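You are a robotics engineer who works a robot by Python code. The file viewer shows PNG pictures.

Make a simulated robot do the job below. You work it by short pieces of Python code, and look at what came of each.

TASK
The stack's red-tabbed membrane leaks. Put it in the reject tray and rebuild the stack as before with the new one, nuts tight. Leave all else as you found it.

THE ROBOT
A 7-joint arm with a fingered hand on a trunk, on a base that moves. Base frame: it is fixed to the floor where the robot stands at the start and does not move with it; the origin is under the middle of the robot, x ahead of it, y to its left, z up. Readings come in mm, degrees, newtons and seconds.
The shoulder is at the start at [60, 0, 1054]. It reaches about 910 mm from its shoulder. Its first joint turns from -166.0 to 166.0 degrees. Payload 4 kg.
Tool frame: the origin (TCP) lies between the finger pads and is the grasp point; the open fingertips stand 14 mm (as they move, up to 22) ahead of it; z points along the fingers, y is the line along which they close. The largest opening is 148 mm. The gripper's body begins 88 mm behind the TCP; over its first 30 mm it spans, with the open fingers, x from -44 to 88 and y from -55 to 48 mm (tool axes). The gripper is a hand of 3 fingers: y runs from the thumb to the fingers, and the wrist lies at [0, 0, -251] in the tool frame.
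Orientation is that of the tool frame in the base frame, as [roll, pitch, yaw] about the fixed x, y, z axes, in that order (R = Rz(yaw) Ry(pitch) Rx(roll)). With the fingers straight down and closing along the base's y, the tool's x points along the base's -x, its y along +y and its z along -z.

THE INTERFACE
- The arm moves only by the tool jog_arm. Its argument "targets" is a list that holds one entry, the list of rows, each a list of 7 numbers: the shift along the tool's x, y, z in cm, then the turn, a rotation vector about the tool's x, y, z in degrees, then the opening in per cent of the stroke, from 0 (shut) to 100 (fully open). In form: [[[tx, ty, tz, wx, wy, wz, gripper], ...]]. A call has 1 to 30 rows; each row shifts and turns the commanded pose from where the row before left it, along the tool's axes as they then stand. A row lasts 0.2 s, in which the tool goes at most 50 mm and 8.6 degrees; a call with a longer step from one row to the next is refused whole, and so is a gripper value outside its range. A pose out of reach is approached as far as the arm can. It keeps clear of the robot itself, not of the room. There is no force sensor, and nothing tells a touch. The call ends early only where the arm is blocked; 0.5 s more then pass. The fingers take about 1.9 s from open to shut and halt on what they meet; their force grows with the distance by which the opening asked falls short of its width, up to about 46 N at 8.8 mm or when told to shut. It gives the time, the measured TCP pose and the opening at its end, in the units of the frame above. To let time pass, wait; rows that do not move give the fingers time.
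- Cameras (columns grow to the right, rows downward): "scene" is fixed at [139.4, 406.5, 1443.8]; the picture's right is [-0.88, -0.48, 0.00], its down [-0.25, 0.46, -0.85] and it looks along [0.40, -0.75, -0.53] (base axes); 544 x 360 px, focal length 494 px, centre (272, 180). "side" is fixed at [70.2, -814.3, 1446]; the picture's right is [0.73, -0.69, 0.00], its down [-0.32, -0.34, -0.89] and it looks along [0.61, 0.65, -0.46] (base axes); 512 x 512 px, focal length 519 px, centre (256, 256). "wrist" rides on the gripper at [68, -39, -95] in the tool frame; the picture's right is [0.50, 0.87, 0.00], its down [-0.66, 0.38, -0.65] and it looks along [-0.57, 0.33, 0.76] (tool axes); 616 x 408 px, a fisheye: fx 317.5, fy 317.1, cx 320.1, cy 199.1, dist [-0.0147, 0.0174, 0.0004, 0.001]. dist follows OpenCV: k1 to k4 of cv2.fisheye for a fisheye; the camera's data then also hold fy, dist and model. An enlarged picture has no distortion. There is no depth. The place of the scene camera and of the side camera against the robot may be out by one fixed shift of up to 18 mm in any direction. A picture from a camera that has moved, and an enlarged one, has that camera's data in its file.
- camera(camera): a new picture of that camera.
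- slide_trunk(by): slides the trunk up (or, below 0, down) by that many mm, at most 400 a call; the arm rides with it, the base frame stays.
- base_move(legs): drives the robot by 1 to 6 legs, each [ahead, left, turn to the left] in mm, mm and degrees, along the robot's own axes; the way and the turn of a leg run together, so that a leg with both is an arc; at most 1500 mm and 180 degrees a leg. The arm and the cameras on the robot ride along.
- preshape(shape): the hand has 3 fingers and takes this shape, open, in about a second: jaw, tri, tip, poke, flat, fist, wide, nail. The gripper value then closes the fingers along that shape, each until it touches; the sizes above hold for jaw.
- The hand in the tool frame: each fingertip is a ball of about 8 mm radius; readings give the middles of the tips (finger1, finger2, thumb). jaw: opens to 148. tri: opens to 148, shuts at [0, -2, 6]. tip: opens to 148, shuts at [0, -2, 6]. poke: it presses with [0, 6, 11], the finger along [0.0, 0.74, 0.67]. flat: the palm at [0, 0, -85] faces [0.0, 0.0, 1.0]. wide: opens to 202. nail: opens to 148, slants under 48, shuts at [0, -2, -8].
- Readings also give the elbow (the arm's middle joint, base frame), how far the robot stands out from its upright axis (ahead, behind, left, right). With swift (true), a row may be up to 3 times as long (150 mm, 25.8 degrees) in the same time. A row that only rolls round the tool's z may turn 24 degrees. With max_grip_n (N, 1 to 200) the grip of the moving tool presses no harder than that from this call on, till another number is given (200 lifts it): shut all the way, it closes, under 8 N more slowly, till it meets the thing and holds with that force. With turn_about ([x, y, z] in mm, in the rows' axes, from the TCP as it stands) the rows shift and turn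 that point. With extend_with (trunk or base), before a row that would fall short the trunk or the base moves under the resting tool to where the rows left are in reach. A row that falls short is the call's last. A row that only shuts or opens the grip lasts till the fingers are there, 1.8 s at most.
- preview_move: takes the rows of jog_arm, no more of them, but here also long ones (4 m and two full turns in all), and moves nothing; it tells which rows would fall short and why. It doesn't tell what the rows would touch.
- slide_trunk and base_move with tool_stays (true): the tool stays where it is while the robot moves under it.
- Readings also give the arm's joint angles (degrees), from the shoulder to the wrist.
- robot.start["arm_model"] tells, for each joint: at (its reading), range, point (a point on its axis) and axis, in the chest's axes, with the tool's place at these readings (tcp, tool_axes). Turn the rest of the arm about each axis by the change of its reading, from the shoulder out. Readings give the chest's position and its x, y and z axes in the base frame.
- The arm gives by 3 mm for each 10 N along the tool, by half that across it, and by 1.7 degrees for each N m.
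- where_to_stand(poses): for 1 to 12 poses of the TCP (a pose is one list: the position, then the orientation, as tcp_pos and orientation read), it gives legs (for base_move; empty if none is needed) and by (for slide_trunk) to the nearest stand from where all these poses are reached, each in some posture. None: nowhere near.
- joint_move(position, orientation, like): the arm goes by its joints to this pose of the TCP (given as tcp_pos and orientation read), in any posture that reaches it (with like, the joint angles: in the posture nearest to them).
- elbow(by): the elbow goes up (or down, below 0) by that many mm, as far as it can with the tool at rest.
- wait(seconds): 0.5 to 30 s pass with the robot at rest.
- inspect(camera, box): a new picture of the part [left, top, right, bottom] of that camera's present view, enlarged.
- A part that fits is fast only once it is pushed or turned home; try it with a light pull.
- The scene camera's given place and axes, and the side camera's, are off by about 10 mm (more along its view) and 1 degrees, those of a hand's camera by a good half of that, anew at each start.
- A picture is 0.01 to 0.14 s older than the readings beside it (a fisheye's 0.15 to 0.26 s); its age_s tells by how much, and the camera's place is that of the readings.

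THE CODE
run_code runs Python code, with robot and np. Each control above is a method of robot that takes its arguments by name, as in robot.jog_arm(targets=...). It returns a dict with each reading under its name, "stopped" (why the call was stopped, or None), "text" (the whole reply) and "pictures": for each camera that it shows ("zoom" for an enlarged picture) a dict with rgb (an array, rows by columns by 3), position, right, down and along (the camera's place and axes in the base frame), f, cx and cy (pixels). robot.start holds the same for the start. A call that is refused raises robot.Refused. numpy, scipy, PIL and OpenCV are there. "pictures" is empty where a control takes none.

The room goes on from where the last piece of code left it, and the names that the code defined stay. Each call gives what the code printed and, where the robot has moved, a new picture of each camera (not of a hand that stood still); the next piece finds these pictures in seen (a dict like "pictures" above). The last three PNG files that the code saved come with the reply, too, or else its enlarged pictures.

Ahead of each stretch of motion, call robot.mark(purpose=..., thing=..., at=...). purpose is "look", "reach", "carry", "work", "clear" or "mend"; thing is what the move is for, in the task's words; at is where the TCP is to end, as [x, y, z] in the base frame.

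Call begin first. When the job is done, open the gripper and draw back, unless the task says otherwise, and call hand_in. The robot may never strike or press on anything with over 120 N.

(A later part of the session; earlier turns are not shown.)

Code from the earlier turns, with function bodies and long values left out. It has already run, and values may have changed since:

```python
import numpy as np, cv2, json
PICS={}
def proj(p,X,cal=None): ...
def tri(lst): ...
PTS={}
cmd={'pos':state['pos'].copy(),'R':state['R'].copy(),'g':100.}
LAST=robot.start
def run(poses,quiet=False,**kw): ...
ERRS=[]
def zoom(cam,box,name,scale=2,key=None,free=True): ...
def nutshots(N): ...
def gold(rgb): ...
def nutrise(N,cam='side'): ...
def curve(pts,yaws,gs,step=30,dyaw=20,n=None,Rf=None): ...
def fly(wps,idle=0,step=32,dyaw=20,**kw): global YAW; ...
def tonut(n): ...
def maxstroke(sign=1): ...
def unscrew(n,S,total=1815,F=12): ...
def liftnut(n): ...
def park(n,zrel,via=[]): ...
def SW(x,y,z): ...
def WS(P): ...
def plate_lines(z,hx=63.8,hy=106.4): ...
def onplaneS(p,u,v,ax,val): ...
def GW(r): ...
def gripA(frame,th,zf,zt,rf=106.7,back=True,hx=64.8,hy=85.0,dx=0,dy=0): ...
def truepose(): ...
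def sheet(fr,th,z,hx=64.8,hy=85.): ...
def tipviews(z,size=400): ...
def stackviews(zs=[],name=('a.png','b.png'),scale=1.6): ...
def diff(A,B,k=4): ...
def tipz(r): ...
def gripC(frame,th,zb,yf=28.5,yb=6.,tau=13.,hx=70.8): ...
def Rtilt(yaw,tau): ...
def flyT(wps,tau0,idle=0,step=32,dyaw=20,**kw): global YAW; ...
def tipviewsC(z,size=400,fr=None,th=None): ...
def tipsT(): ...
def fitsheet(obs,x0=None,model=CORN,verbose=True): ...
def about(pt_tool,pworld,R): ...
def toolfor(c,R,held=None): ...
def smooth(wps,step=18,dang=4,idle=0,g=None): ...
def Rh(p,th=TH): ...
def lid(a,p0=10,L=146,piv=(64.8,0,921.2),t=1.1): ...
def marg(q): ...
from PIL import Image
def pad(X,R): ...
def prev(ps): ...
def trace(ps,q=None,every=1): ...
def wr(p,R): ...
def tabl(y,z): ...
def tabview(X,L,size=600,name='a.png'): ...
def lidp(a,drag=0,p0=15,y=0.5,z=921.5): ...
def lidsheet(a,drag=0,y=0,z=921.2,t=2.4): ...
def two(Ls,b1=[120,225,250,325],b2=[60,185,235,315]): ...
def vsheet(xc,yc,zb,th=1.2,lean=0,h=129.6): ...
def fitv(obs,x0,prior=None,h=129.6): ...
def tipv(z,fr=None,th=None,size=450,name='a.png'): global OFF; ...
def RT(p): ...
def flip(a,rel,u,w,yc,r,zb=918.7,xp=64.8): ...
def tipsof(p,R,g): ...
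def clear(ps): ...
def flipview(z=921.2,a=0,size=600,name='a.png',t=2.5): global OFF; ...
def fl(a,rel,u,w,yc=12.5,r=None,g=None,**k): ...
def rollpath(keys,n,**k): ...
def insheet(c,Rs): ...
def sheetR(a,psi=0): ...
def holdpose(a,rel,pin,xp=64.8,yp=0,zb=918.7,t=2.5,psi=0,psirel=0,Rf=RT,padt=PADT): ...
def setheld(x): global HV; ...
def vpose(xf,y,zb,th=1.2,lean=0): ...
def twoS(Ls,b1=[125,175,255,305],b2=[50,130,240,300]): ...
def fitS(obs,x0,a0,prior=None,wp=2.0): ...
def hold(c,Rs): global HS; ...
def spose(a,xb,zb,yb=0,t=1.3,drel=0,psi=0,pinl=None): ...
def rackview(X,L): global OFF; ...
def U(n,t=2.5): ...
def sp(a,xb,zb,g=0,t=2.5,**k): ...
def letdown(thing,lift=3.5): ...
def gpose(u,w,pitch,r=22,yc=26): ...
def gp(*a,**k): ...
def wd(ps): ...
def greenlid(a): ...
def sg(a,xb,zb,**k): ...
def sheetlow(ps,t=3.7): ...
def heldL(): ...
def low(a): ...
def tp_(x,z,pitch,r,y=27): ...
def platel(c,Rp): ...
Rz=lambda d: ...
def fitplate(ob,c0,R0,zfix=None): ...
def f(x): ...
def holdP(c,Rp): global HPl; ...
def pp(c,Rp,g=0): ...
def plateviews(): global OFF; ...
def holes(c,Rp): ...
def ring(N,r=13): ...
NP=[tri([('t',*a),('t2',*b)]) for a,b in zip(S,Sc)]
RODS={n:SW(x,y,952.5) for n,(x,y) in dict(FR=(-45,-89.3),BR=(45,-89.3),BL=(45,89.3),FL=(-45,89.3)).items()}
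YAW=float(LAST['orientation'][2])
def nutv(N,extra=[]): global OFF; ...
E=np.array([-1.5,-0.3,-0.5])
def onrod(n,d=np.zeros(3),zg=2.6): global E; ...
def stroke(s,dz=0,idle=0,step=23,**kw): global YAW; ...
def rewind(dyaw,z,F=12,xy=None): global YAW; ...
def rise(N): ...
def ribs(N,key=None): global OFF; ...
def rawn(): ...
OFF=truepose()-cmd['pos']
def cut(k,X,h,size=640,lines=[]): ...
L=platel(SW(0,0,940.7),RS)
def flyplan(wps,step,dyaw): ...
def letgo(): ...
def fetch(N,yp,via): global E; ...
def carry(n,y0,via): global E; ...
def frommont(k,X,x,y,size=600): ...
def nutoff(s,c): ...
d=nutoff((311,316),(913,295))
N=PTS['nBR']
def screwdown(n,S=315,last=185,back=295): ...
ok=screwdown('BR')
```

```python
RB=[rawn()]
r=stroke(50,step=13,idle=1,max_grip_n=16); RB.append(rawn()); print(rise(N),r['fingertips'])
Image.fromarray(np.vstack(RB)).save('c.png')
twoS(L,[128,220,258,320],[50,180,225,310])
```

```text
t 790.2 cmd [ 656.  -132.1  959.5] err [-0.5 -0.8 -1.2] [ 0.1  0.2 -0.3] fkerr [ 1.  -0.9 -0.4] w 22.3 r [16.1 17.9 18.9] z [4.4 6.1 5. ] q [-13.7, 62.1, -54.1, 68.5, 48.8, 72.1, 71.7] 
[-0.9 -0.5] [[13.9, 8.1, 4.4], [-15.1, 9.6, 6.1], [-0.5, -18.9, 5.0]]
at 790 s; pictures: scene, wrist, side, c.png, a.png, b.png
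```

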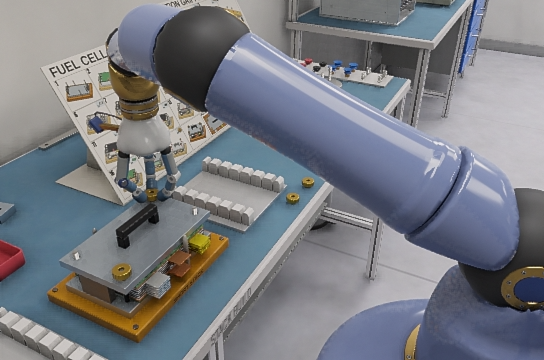

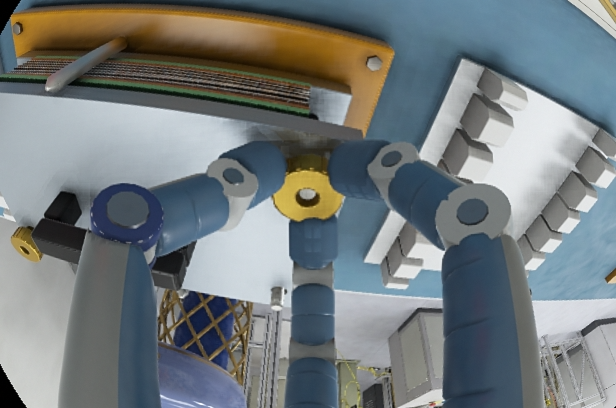

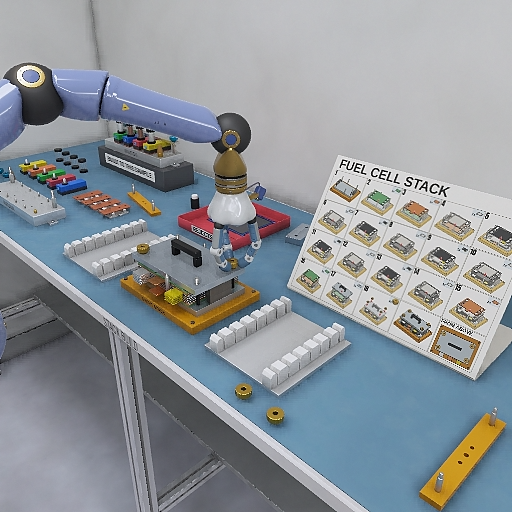

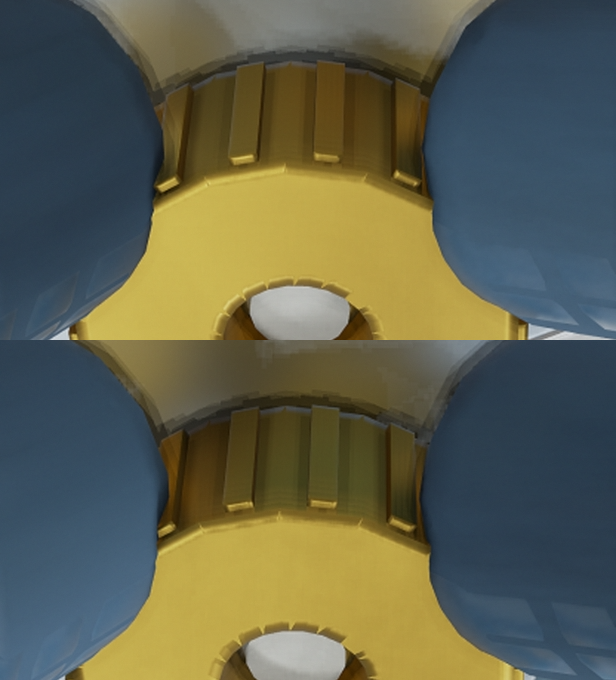

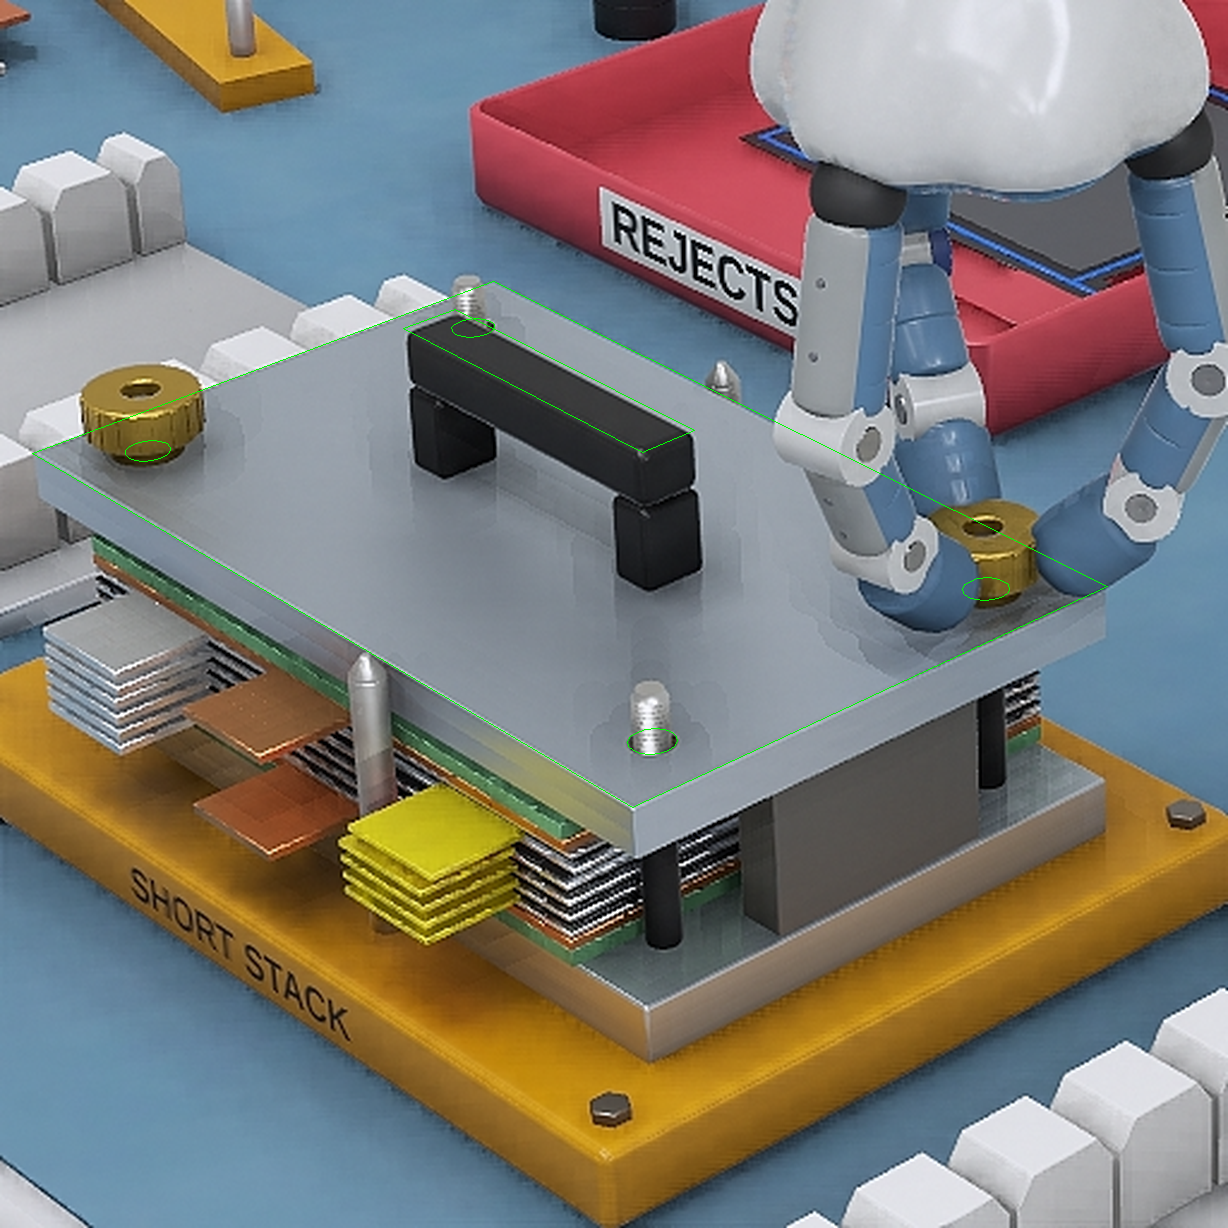

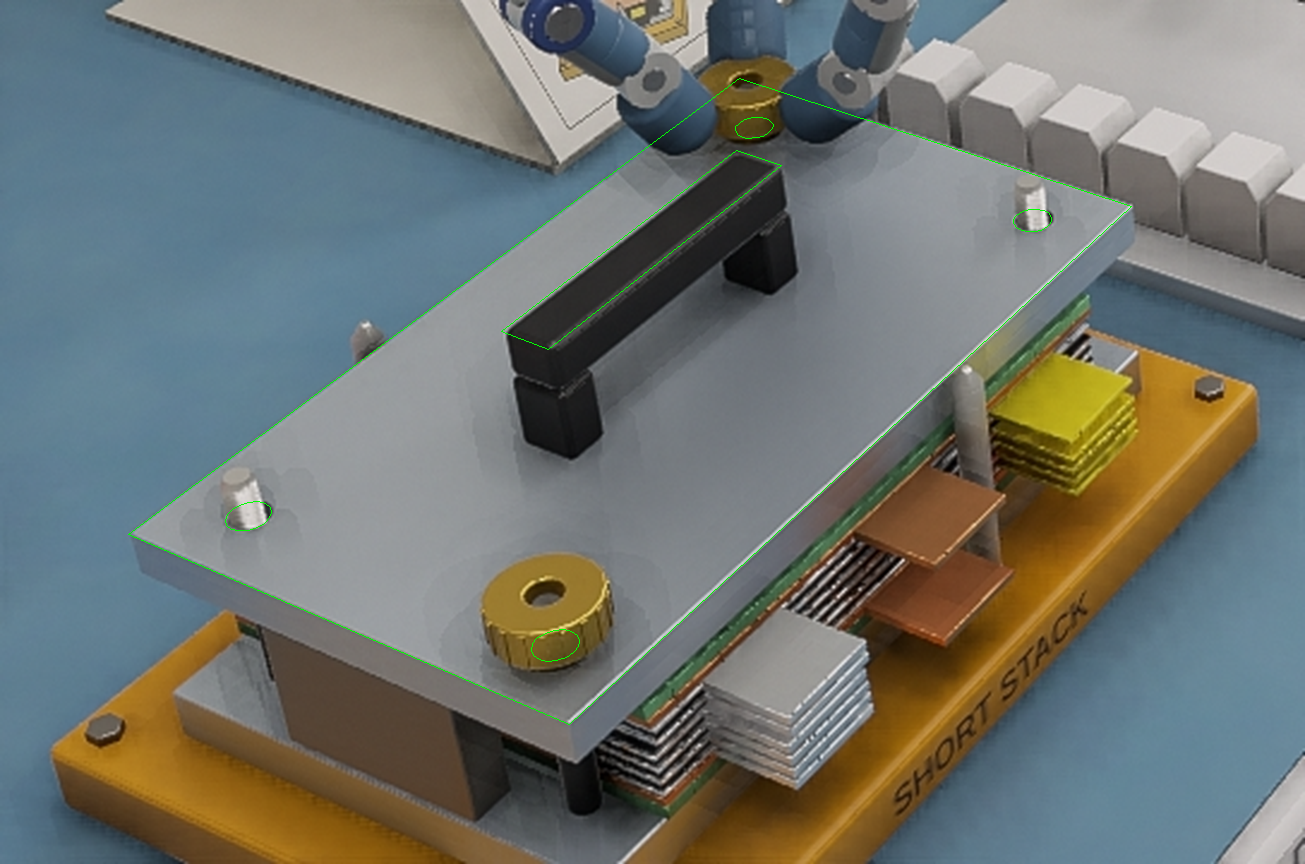

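```python
def pdiff():
    """plate corner shifts against the flat reference, from the side camera"""
    p=zoom('side',[128,220,258,320],None,key='t',scale=2.4); return p
REF=PICS['t']['rgb'].copy(); REF2=PICS['t2']['rgb'].copy()
def shift(a,b,u,v,h=14):
    f=lambda im: cv2.cvtColor(im,cv2.COLOR_RGB2GRAY)[int(v/2.4)-h:int(v/2.4)+h,int(u/2.4)-h:int(u/2.4)+h].astype(np.float32)
    A,B=f(a),f(b); W=np.eye(2,3,dtype=np.float32)
    try: _,W=cv2.findTransformECC(A,B,W,cv2.MOTION_TRANSLATION,(3,100,1e-5),None,3)
    except Exception as e: return np.array([np.nan,np.nan])
    return np.round(W[:,2]/1.75,2)
def platemove():
    a=zoom('side',[128,220,258,320],None,key='t',scale=2.4)['rgb']; b=zoom('scene',[50,180,225,310],None,key='t2',scale=2.4)['rgb']
    print('down(mm): FR',shift(REF,a,636,806)[1],'FL',shift(REF,a,45,460,12)[1],'BR',shift(REF,a,1100,595)[1],'BL',shift(REF2,b,135,537)[1],'FL2',shift(REF2,b,572,724)[1])
RB=[rawn()]
r=stroke(50,step=13,idle=1); RB.append(rawn()); print(rise(N),r['fingertips']); platemove()
Image.fromarray(np.vstack(RB)).save('c.png')
```

```text
t 791.6 cmd [ 656.  -132.1  959.5] err [-1.9  0.3 -1.6] [0.2 0.1 0.1] fkerr [-2.1 -0.8 -1.4] w 21.8 r [15.6 15.9 18.9] z [4.8 4.8 5. ] q [-16.4, 65.4, -61.3, 69.3, 55.8, 75.0, 118.0] 
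[-0.9 -0.7] [[10.5, 11.6, 4.8], [-10.4, 12.0, 4.8], [-0.5, -18.9, 5.0]]
down(mm): FR -0.03 FL -0.02 BR nan BL 0.04 FL2 -0.04
at 792 s; pictures: scene, wrist, side, c.png
```

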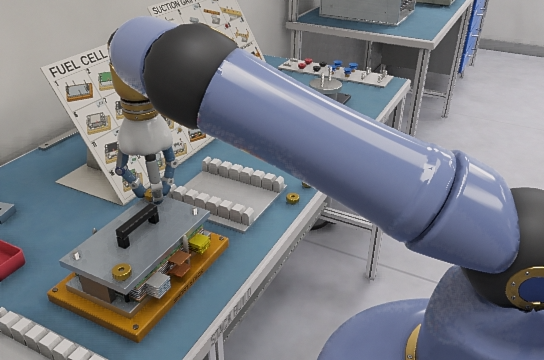

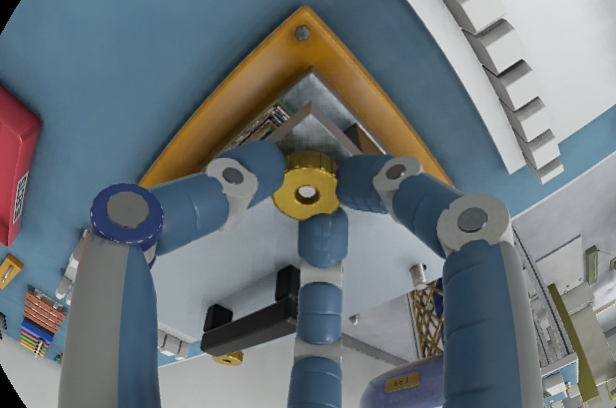

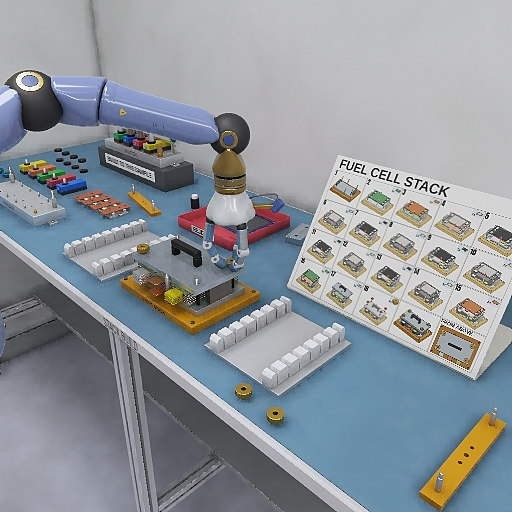

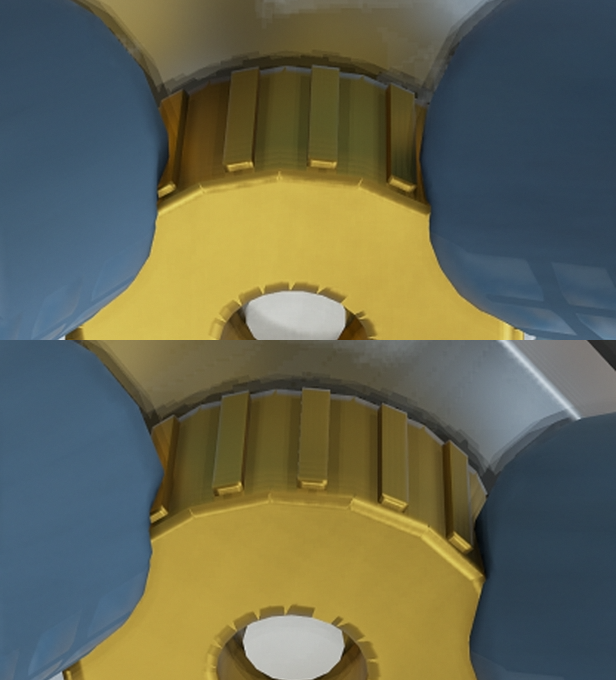

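```python
RB=[rawn()]
r=stroke(10,step=5,idle=1); RB.append(rawn()); print(rise(N),r['fingertips']); platemove()
Image.fromarray(np.vstack(RB)).save('c.png')
```

```text
t 792.4 cmd [ 656.  -132.1  959.5] err [-3.9  0.4 -0.5] [0.2 0.  0.2] fkerr [-3.2 -1.  -1.3] w 22.5 r [15.9 14.9 18.8] z [4.7 3.7 5. ] q [-16.8, 65.8, -62.3, 69.6, 56.7, 75.4, 127.5] 
[-0.9 -3.2] [[12.2, 10.2, 4.7], [-10.1, 11.0, 3.7], [0.0, -18.8, 5.0]]
down(mm): FR -0.03 FL -0.01 BR -1.14 BL 0.03 FL2 -0.05
at 792 s; pictures: scene, wrist, side, c.png
```

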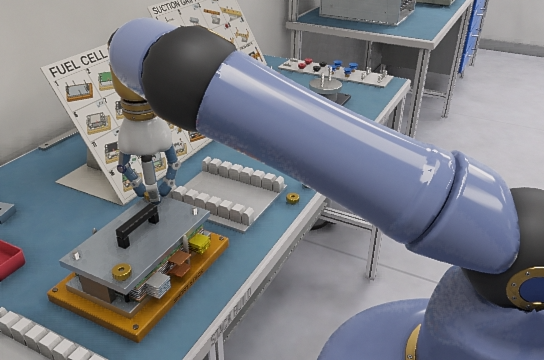

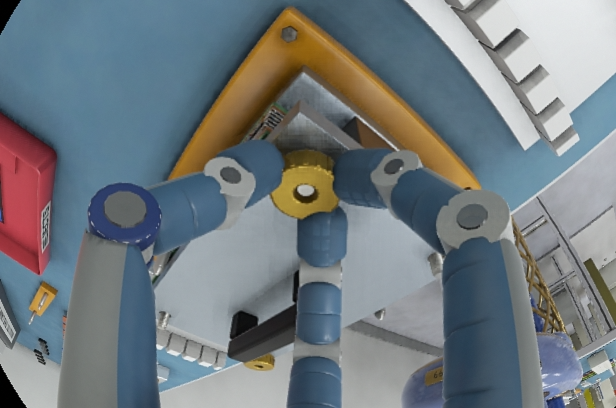

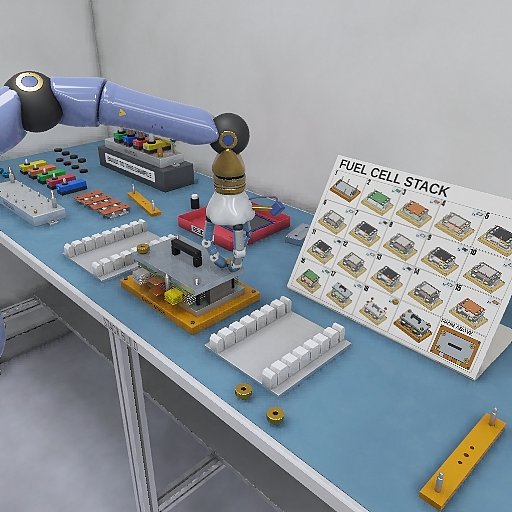

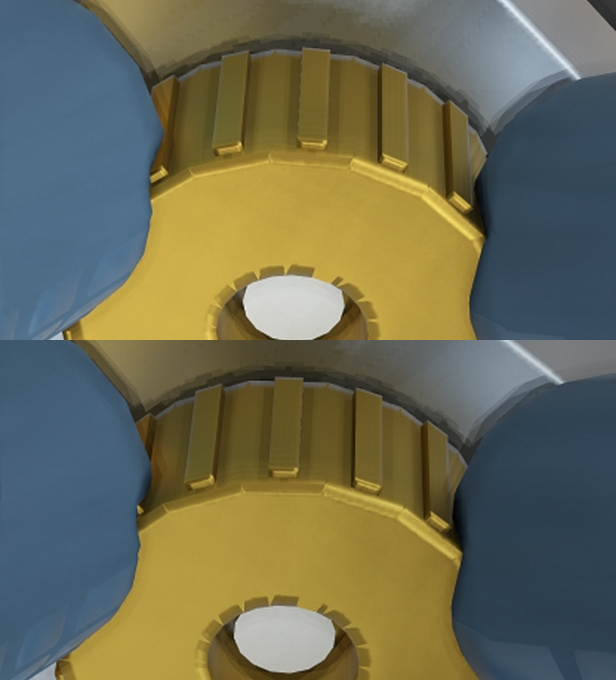

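```python
print(YAW)
letgo()
fetch(NP[3],180,[((625,-200,992),0.25),((535,-350,965),0.7)])
```

```text
-80
22 every row is in reach
fingertips at the last pose, as now bent (base frame): [[462.0, -412.0, 872.0], [502.0, -412.0, 873.0], [482.0, -449.0, 872.0]]
t 798.8 cmd [ 483.7 -425.2  879.1] err [-2.6  1.8 -1.5] [ 0.4  0.1 -0.2] fkerr [-1.7  1.4 -1.3] w 35.3 r [25.8 25.5 23.8] z [5.8 6.3 6.1] q [38.9, 58.1, -14.3, 71.2, 15.5, 52.9, -146.0] 
[-2.13  1.68 -1.13] [-0.33  1.68  3.27]
at 799 s; pictures: scene, wrist, side, a.png
```

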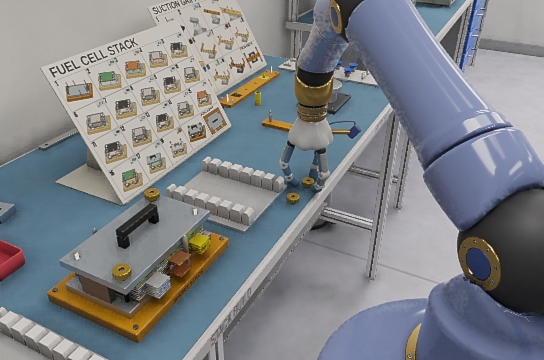

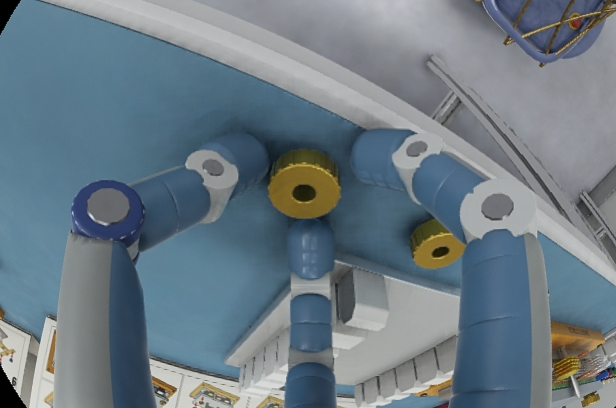

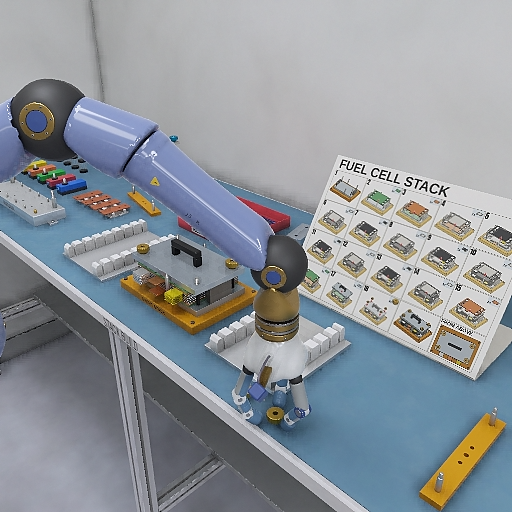

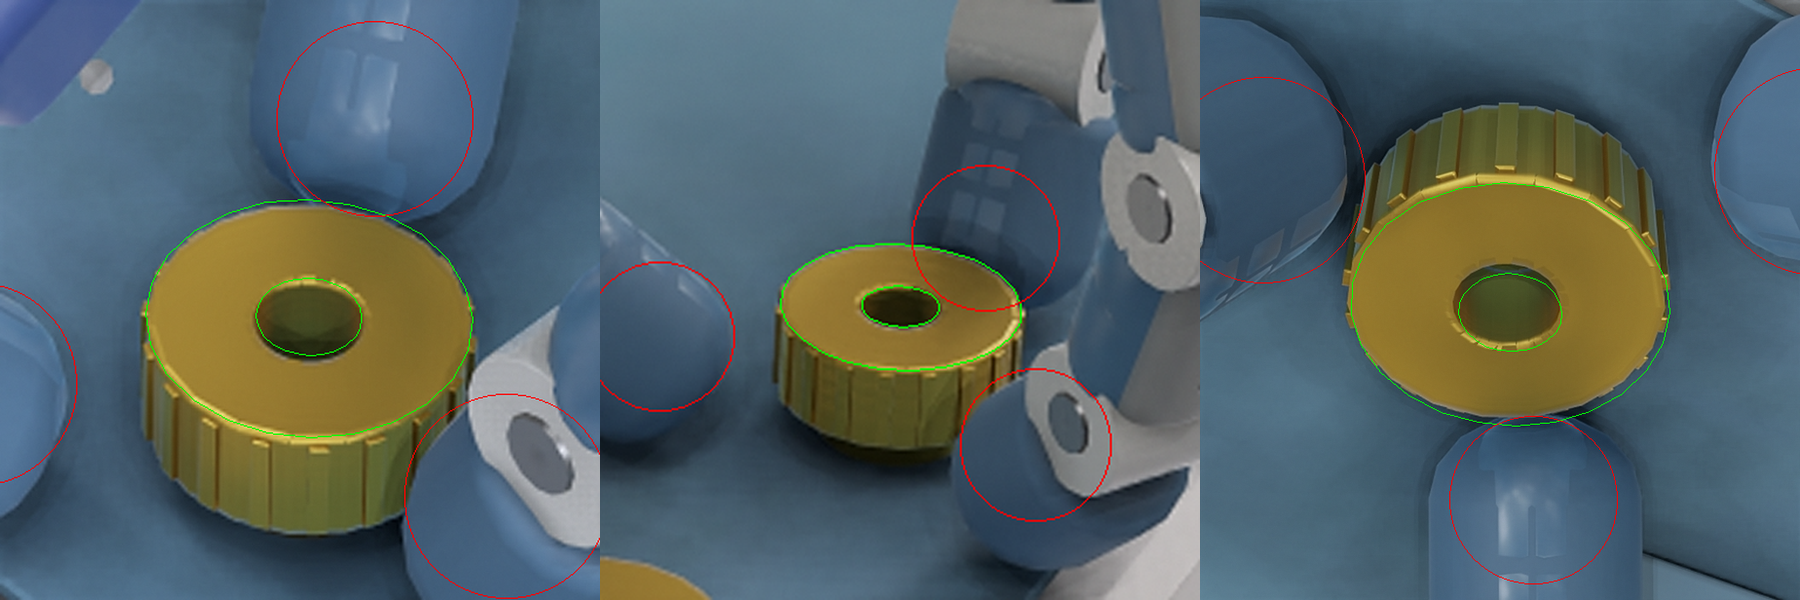

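```python
cmd['pos']=cmd['pos'].copy()
run([(cmd['pos']+[0,-1.5,-0.4],cmd['R'],cmd['g'])],quiet=True)
carry('FR',232,[((505,-340,960),0.3),((553,-172,988),0.85)])
```

```text
t 800.7 cmd [ 483.7 -426.7  878.7] err [-1.3  1.1 -1.6] [ 0.4  0.1 -0.1] fkerr [-2.   0.4 -1.1] w 21.3 r [16.1 18.4 16.4] z [5.3 5.2 4.8] q [39.1, 58.3, -14.3, 70.8, 15.4, 53.0, -146.0] 
[[14.3, 7.3, 5.3], [-16.0, 9.0, 5.2], [0.3, -16.4, 4.8]]
17 every row is in reach
fingertips at the last pose, as now bent (base frame): [[551.0, -140.0, 969.0], [568.0, -116.0, 969.0], [579.0, -145.0, 969.0]]
t 804.8 cmd [ 566.1 -134.2  974.8] err [-0.2  0.5  1.3] [ 0.2  0.2 -0.1] fkerr [0.1 0.2 1.5] w 20.5 r [16.2 19.3 15.6] z [6.5 6.3 6.2] q [14.6, 35.1, -1.3, 94.2, 1.2, 50.9, -158.3] 
[[14.3, 7.7, 6.5], [-16.9, 9.4, 6.3], [-0.2, -15.6, 6.2]]  a turn about the tool's z of: [360.0, -60.0]
trun
[-0.12  0.39  1.18] [ 0.8  0.6 20.9]
at 805 s; pictures: scene, wrist, side, a.png
```

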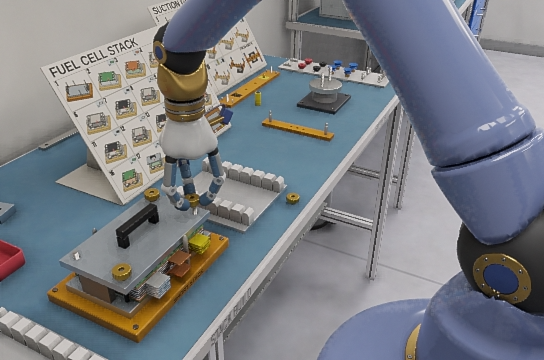

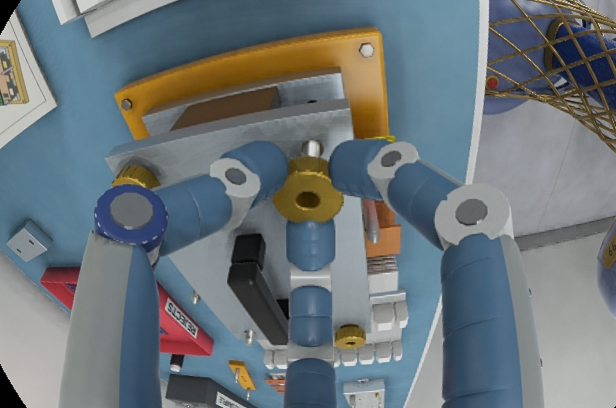

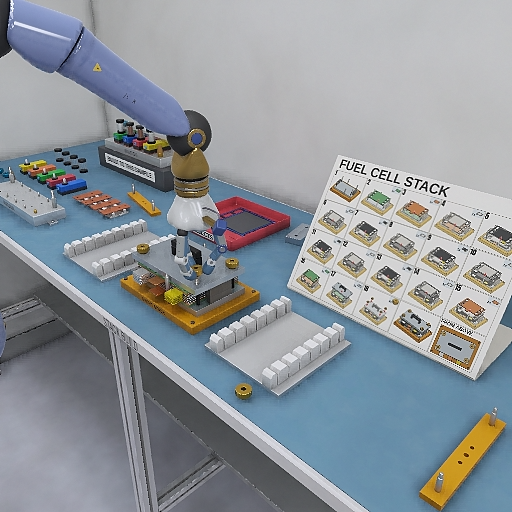

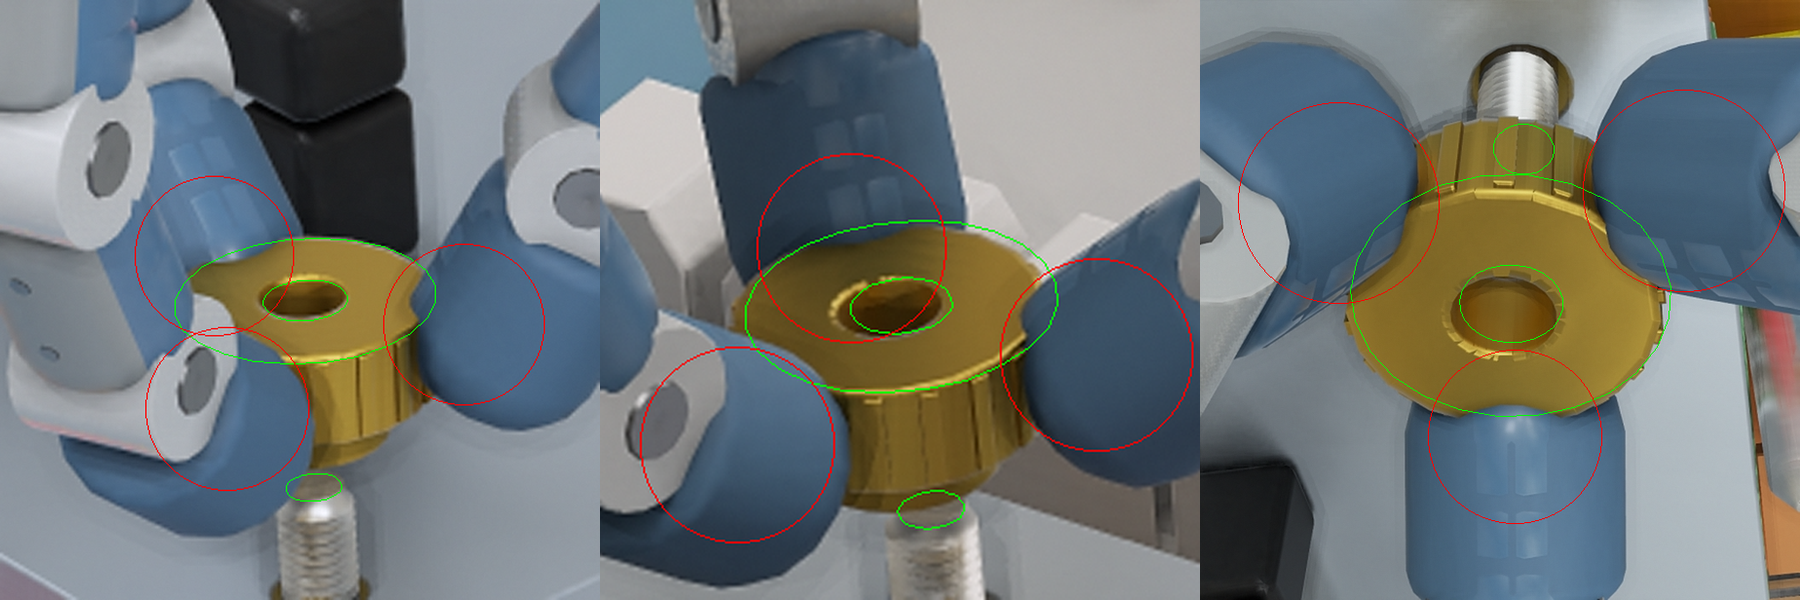

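```python
d=nutoff((301,299),(890,308))
ok=onrod('FR',np.array([d[0],d[1],0]),zg=-d[2]); N=PTS['nFR']; h=rise(N); print(ok,h)
if ok and np.nanmax(h)<5.2:
    ok=screwdown('FR',last=205,back=300); platemove()
nutv(N)
```

```text
nut - tcp [ 0.3  0.9 -2.7]
t 806.2 cmd [ 565.  -135.7  966. ] err [-0.7  1.  -0.1] [ 0.2  0.2 -0.1] fkerr [-0.6 -0.3 -0.4] w 20.1 r [16.2 19.3 15.6] z [5.5 6.3 6.2] q [14.9, 36.0, -1.2, 94.8, 1.1, 49.5, -158.5] 
e [-0.2 -0.4 -1.4] [[13.4, 9.1, 5.5], [-16.9, 9.4, 6.3], [-0.2, -15.6, 6.2]]
t 807.5 cmd [ 565.  -135.7  961.3] err [ 0.1 -0.1  1.1] [ 0.2  0.1 -0.1] fkerr [-0.7 -1.3  1.3] w 21.5 r [16.3 18.8 17.6] z [4.8 5.7 5.7] q [15.0, 36.2, -1.2, 95.1, 1.1, 48.8, -158.5] 
e [-0.2 -0.9 -0.1] [[14.3, 7.8, 4.8], [-16.4, 9.1, 5.7], [0.1, -17.6, 5.7]]
True [4.5 4.6]
315 [3.4 1.8] expected 3.5 [-0.1 -0.   0.3] [ 0.2 -0.1 -0.4] 117.2 21.5
630 [2.4 0.4] expected 2.4 [-0.3 -1.2 -1.4] [ 0.1  0.  -0.4] 117.1 21.5
945 [ 1.2 -0.7] expected 1.3 [-1.1 -0.4 -1.4] [ 0.1  0.  -0.6] 117.3 20.9
1260 [ 0.2 -2. ] expected 0.2 [-0.9 -0.6 -1.4] [ 0.1 -0.1 -0.5] 116.9 20.1
1465 [-0.6 -0.5] expected -0.5 [-0.4 -0.4 -1.2] [ 0.3  0.1 -0.1] 30.0 20.4
down(mm): FR 2.94 FL -0.05 BR nan BL 0.03 FL2 -0.02
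at 845 s; pictures: scene, wrist, side, a.png
```

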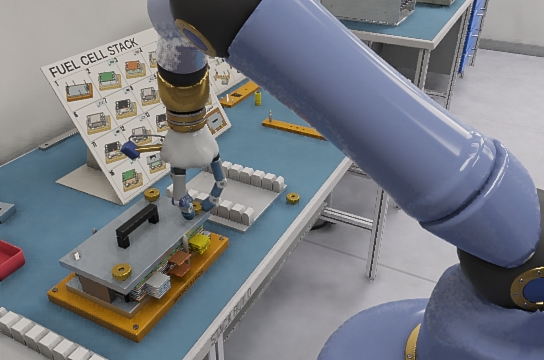

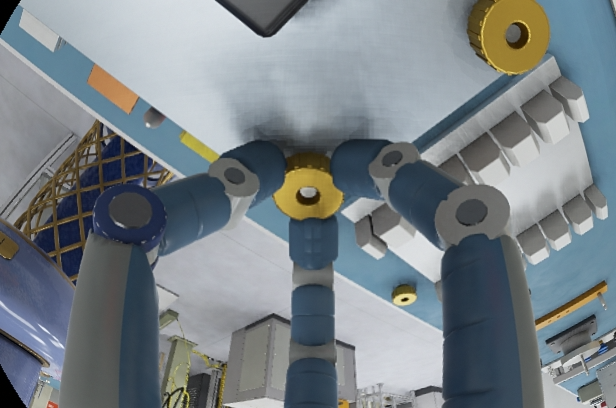

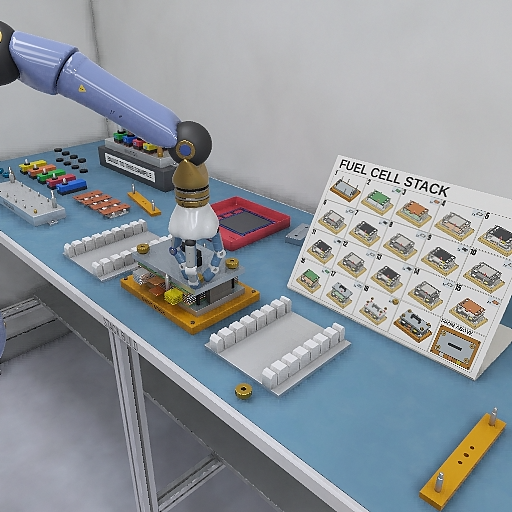

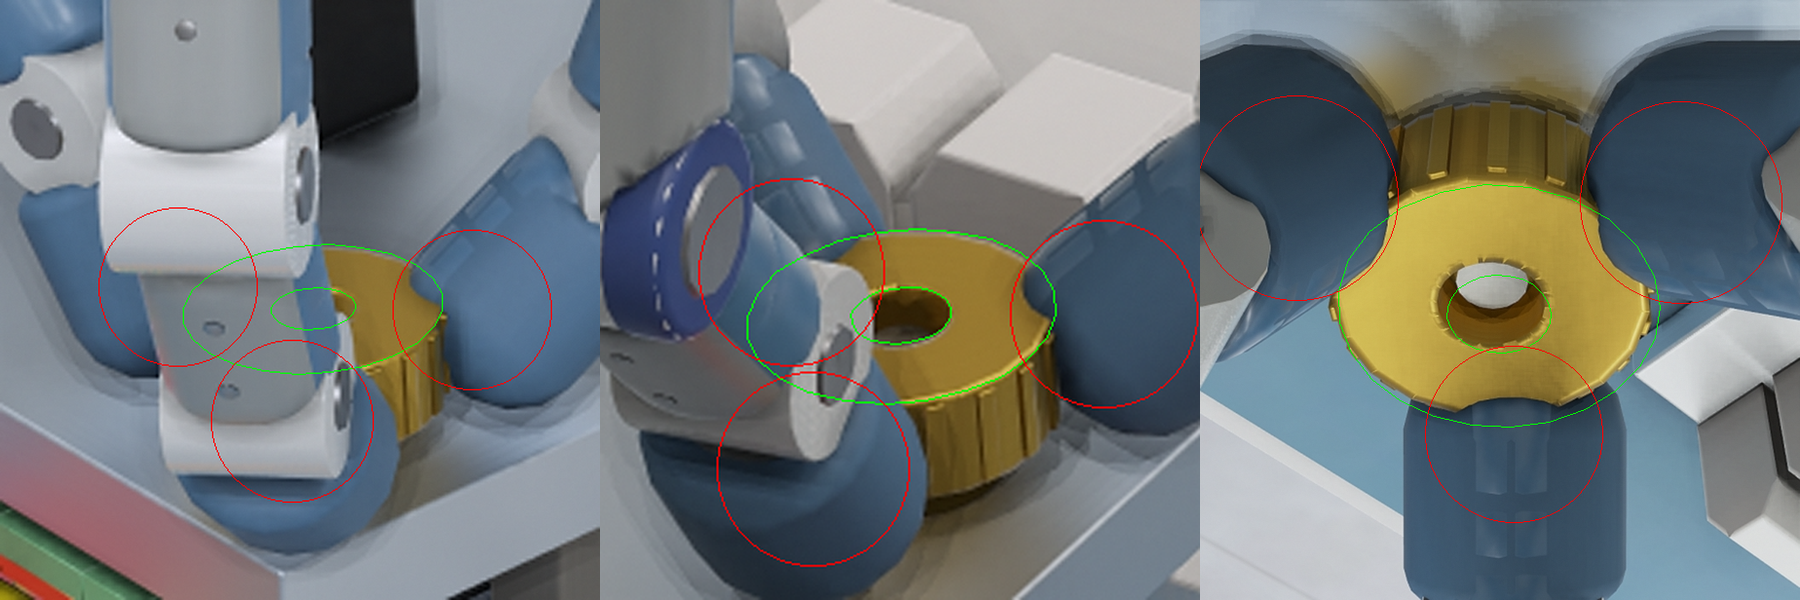

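```python
RB=[rawn()]
r=stroke(70,step=14,idle=1,max_grip_n=16); RB.append(rawn()); print(rise(N),r['fingertips']); platemove()
r=stroke(10,step=5,idle=1); RB.append(rawn()); print(rise(N),r['fingertips']); platemove()
Image.fromarray(np.vstack(RB)).save('c.png')
```

```text
t 846.3 cmd [ 565.6 -134.   959.2] err [-0.3  0.6 -1.1] [0.3 0.2 0.1] fkerr [0.1 0.  0.2] w 21.2 r [16.8 16.5 17.1] z [4.5 5.  4.8] q [-25.8, 56.9, -65.1, 95.0, 56.0, 66.9, 93.4] 
[-0.7 -0.6] [[16.5, 3.0, 4.5], [-13.7, 9.2, 5.0], [0.1, -17.1, 4.8]]
down(mm): FR 1.03 FL -0.06 BR nan BL -0.02 FL2 0.03
t 847.2 cmd [ 565.6 -134.   959.2] err [ 1.3 -1.  -0.5] [0.1 0.  0.3] fkerr [ 0.5 -0.6  0.4] w 20.7 r [16.4 17.3 17.1] z [4.8 5.3 4.8] q [-26.4, 57.8, -66.4, 95.1, 57.2, 67.5, 102.7] 
[-0.7 -0.5] [[15.7, 4.6, 4.8], [-14.7, 9.2, 5.3], [0.1, -17.1, 4.8]]
down(mm): FR 1.09 FL -0.06 BR nan BL -0.03 FL2 0.05
at 847 s; pictures: scene, wrist, side, c.png
```

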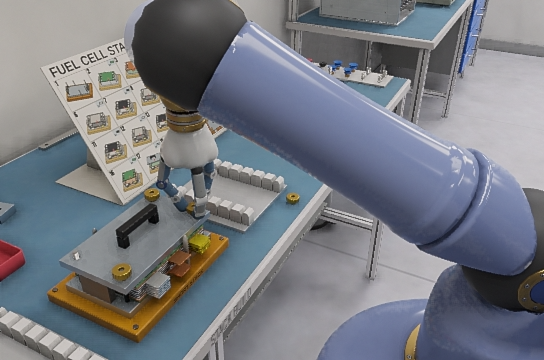

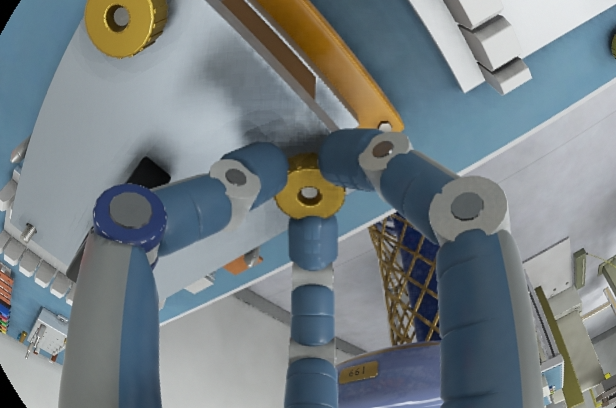

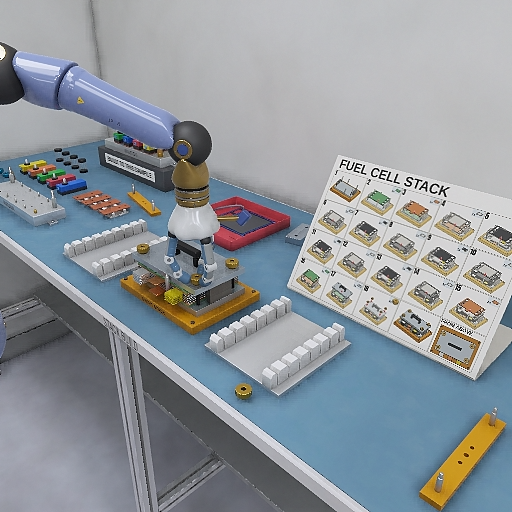

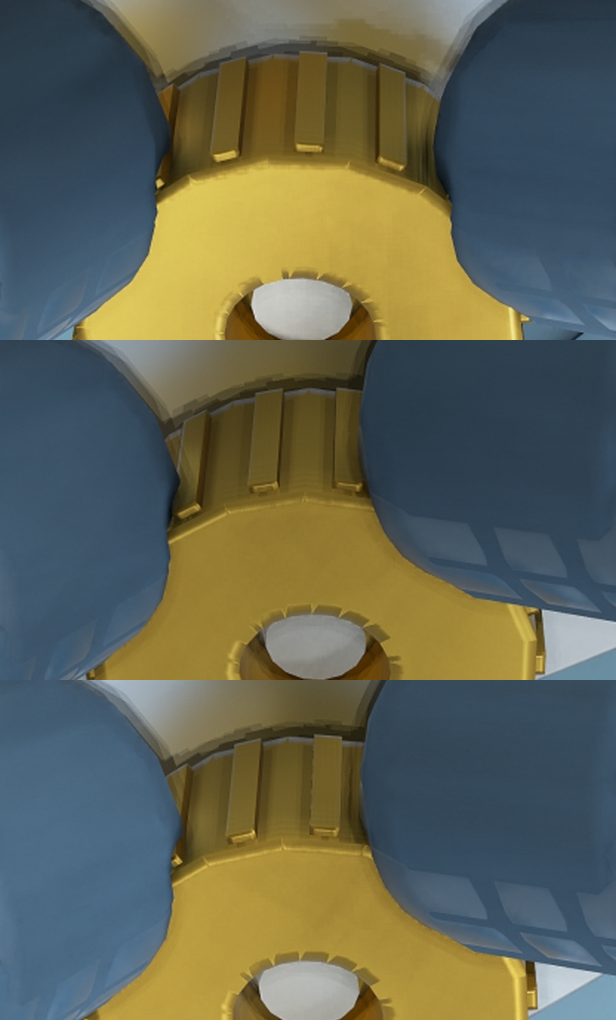

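```python
print(YAW)
letgo()
def fetch(N,yp,via):
    global E
    E=np.array([-2.0,1.2,-1.0]); p0=cmd['pos'].copy(); g=GW(26); y0=YAW
    robot.mark(purpose='reach',thing='nut',at=list(N+[0,0,3.2]))
    wps=[(p0+[0,0,26],y0+(12 if yp-y0>90 else 0),g)]+[(np.array(v,float),y0+(yp-y0)*f,g) for v,f in via]+[(N-E+[2,6,55],y0+(yp-y0)*0.95,g),(N-E+[0,0,24],yp,g),(N-E+[0,0,3.0],yp,g)]
    dy=8 if abs(yp-y0)<90 else 18
    ps=flyplan(wps,30,dy); t=prev(ps); print(len(ps),t[:200])
    if 'fall short' in t: return False
    fly(wps,idle=2,step=30,dyaw=dy); nutv(N); print(OFF,truepose()-N); return True
fetch(NP[2],200,[((545,-190,988),0.3),((505,-295,960),0.7)])
```

```text
-68
19 every row is in reach
fingertips at the last pose, as now bent (base frame): [[459.0, -351.0, 873.0], [499.0, -336.0, 873.0], [492.0, -378.0, 872.0]]
t 852.8 cmd [ 485.  -354.6  878.8] err [-2.1  1.6  0.1] [0.1 0.1 0.2] fkerr [-1.7  1.5  0.5] w 36.6 r [25.7 26.6 25.9] z [5.8 5.  6.3] q [35.2, 50.1, -9.6, 86.8, 10.6, 44.2, -159.2] 
[-1.89  1.52  0.26] [0.11 0.32 4.26]
at 853 s; pictures: scene, wrist, side, a.png
```

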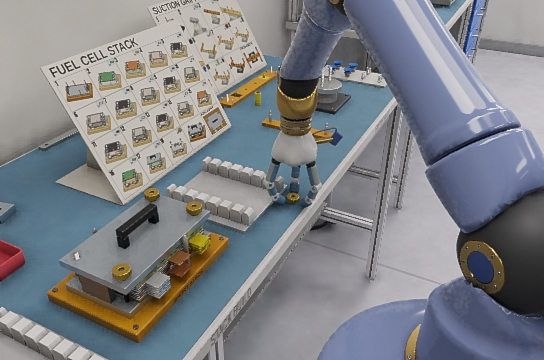

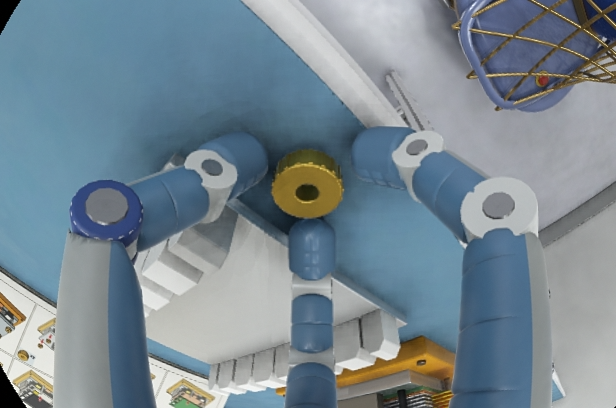

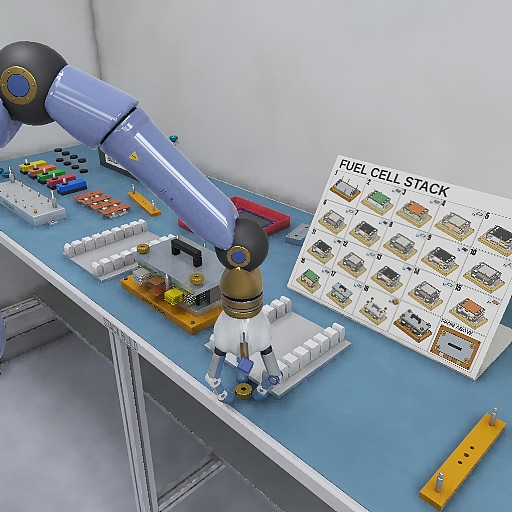

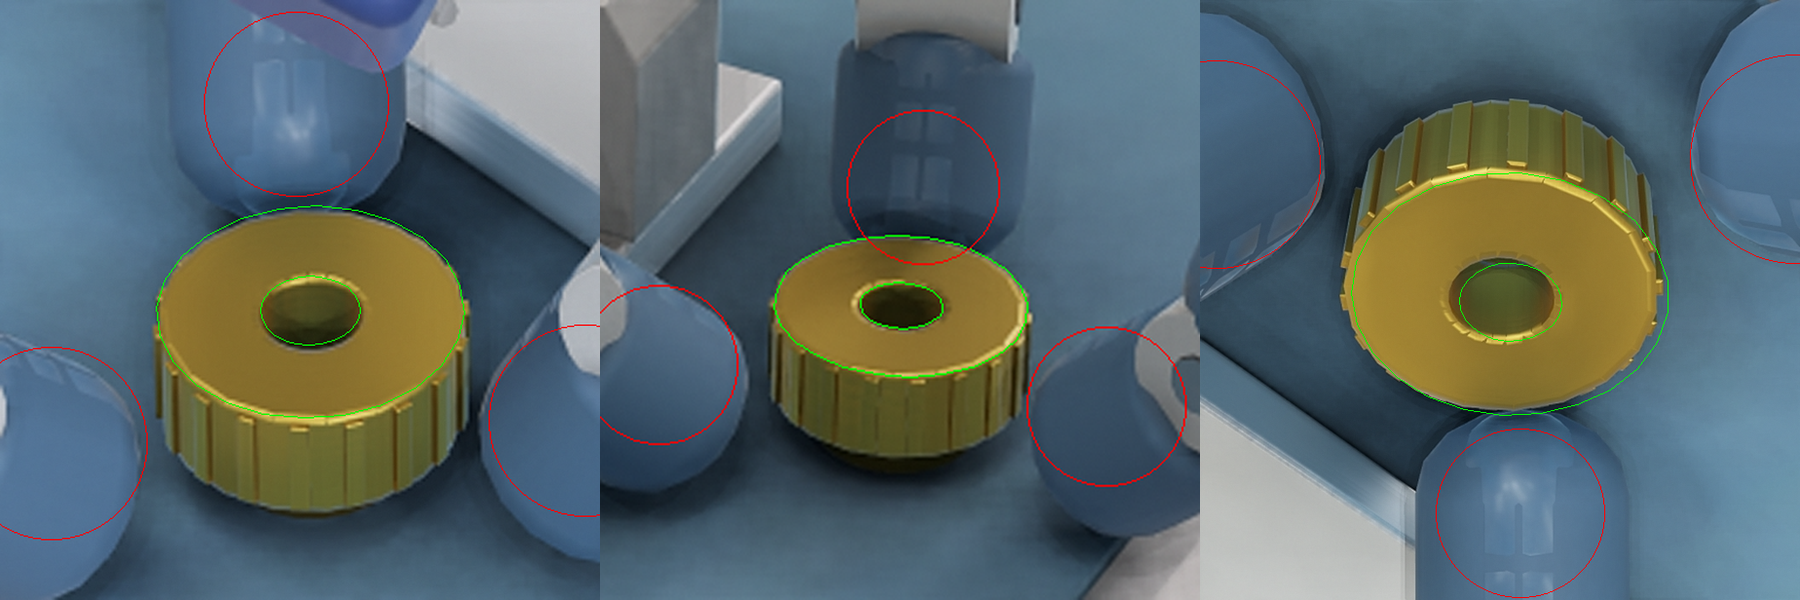

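```python
ok=carry('BL',255,[((520,-270,975),0.25),((600,-100,1010),0.6),((648,20,1000),0.9)]); print(ok, LAST['joint angles'], LAST['gripper_width'])
```

```text
t 854.4 cmd [ 485.  -354.6  877.4] err [-2.   1.6 -0.3] [ 0.1  0.3 -0. ] fkerr [-1.4  1.   1. ] w 22.8 r [17.  18.3 18.2] z [6.8 4.2 5.2] q [35.2, 50.2, -9.6, 86.8, 10.6, 44.0, -159.2] 
[[14.5, 8.9, 6.8], [-15.8, 9.2, 4.2], [0.6, -18.2, 5.2]]
23 every row is in reach
fingertips at the last pose, as now bent (base frame): [[641.0, 34.0, 968.0], [649.0, 63.0, 969.0], [671.0, 40.0, 969.0]]
t 859.7 cmd [653.2  45.9 974.8] err [ 0.3  0.9 -1.1] [ 0.1  0.2 -0.2] fkerr [-0.2  0.5  0.8] w 22.0 r [16.5 18.1 18.5] z [5.8 5.1 5.9] q [-2.3, 46.3, 4.2, 73.7, -3.3, 60.2, -158.0] 
[[14.2, 8.4, 5.8], [-16.3, 7.8, 5.1], [0.6, -18.5, 5.9]]  a turn about the tool's z of: [360.0, -40.0]
trun
[-0.24  0.93 -0.41] [ 0.7  1.1 19.3]
True [-2.3, 46.3, 4.2, 73.7, -3.3, 60.2, -158.0] 22.0
at 860 s; pictures: scene, wrist, side, a.png
```

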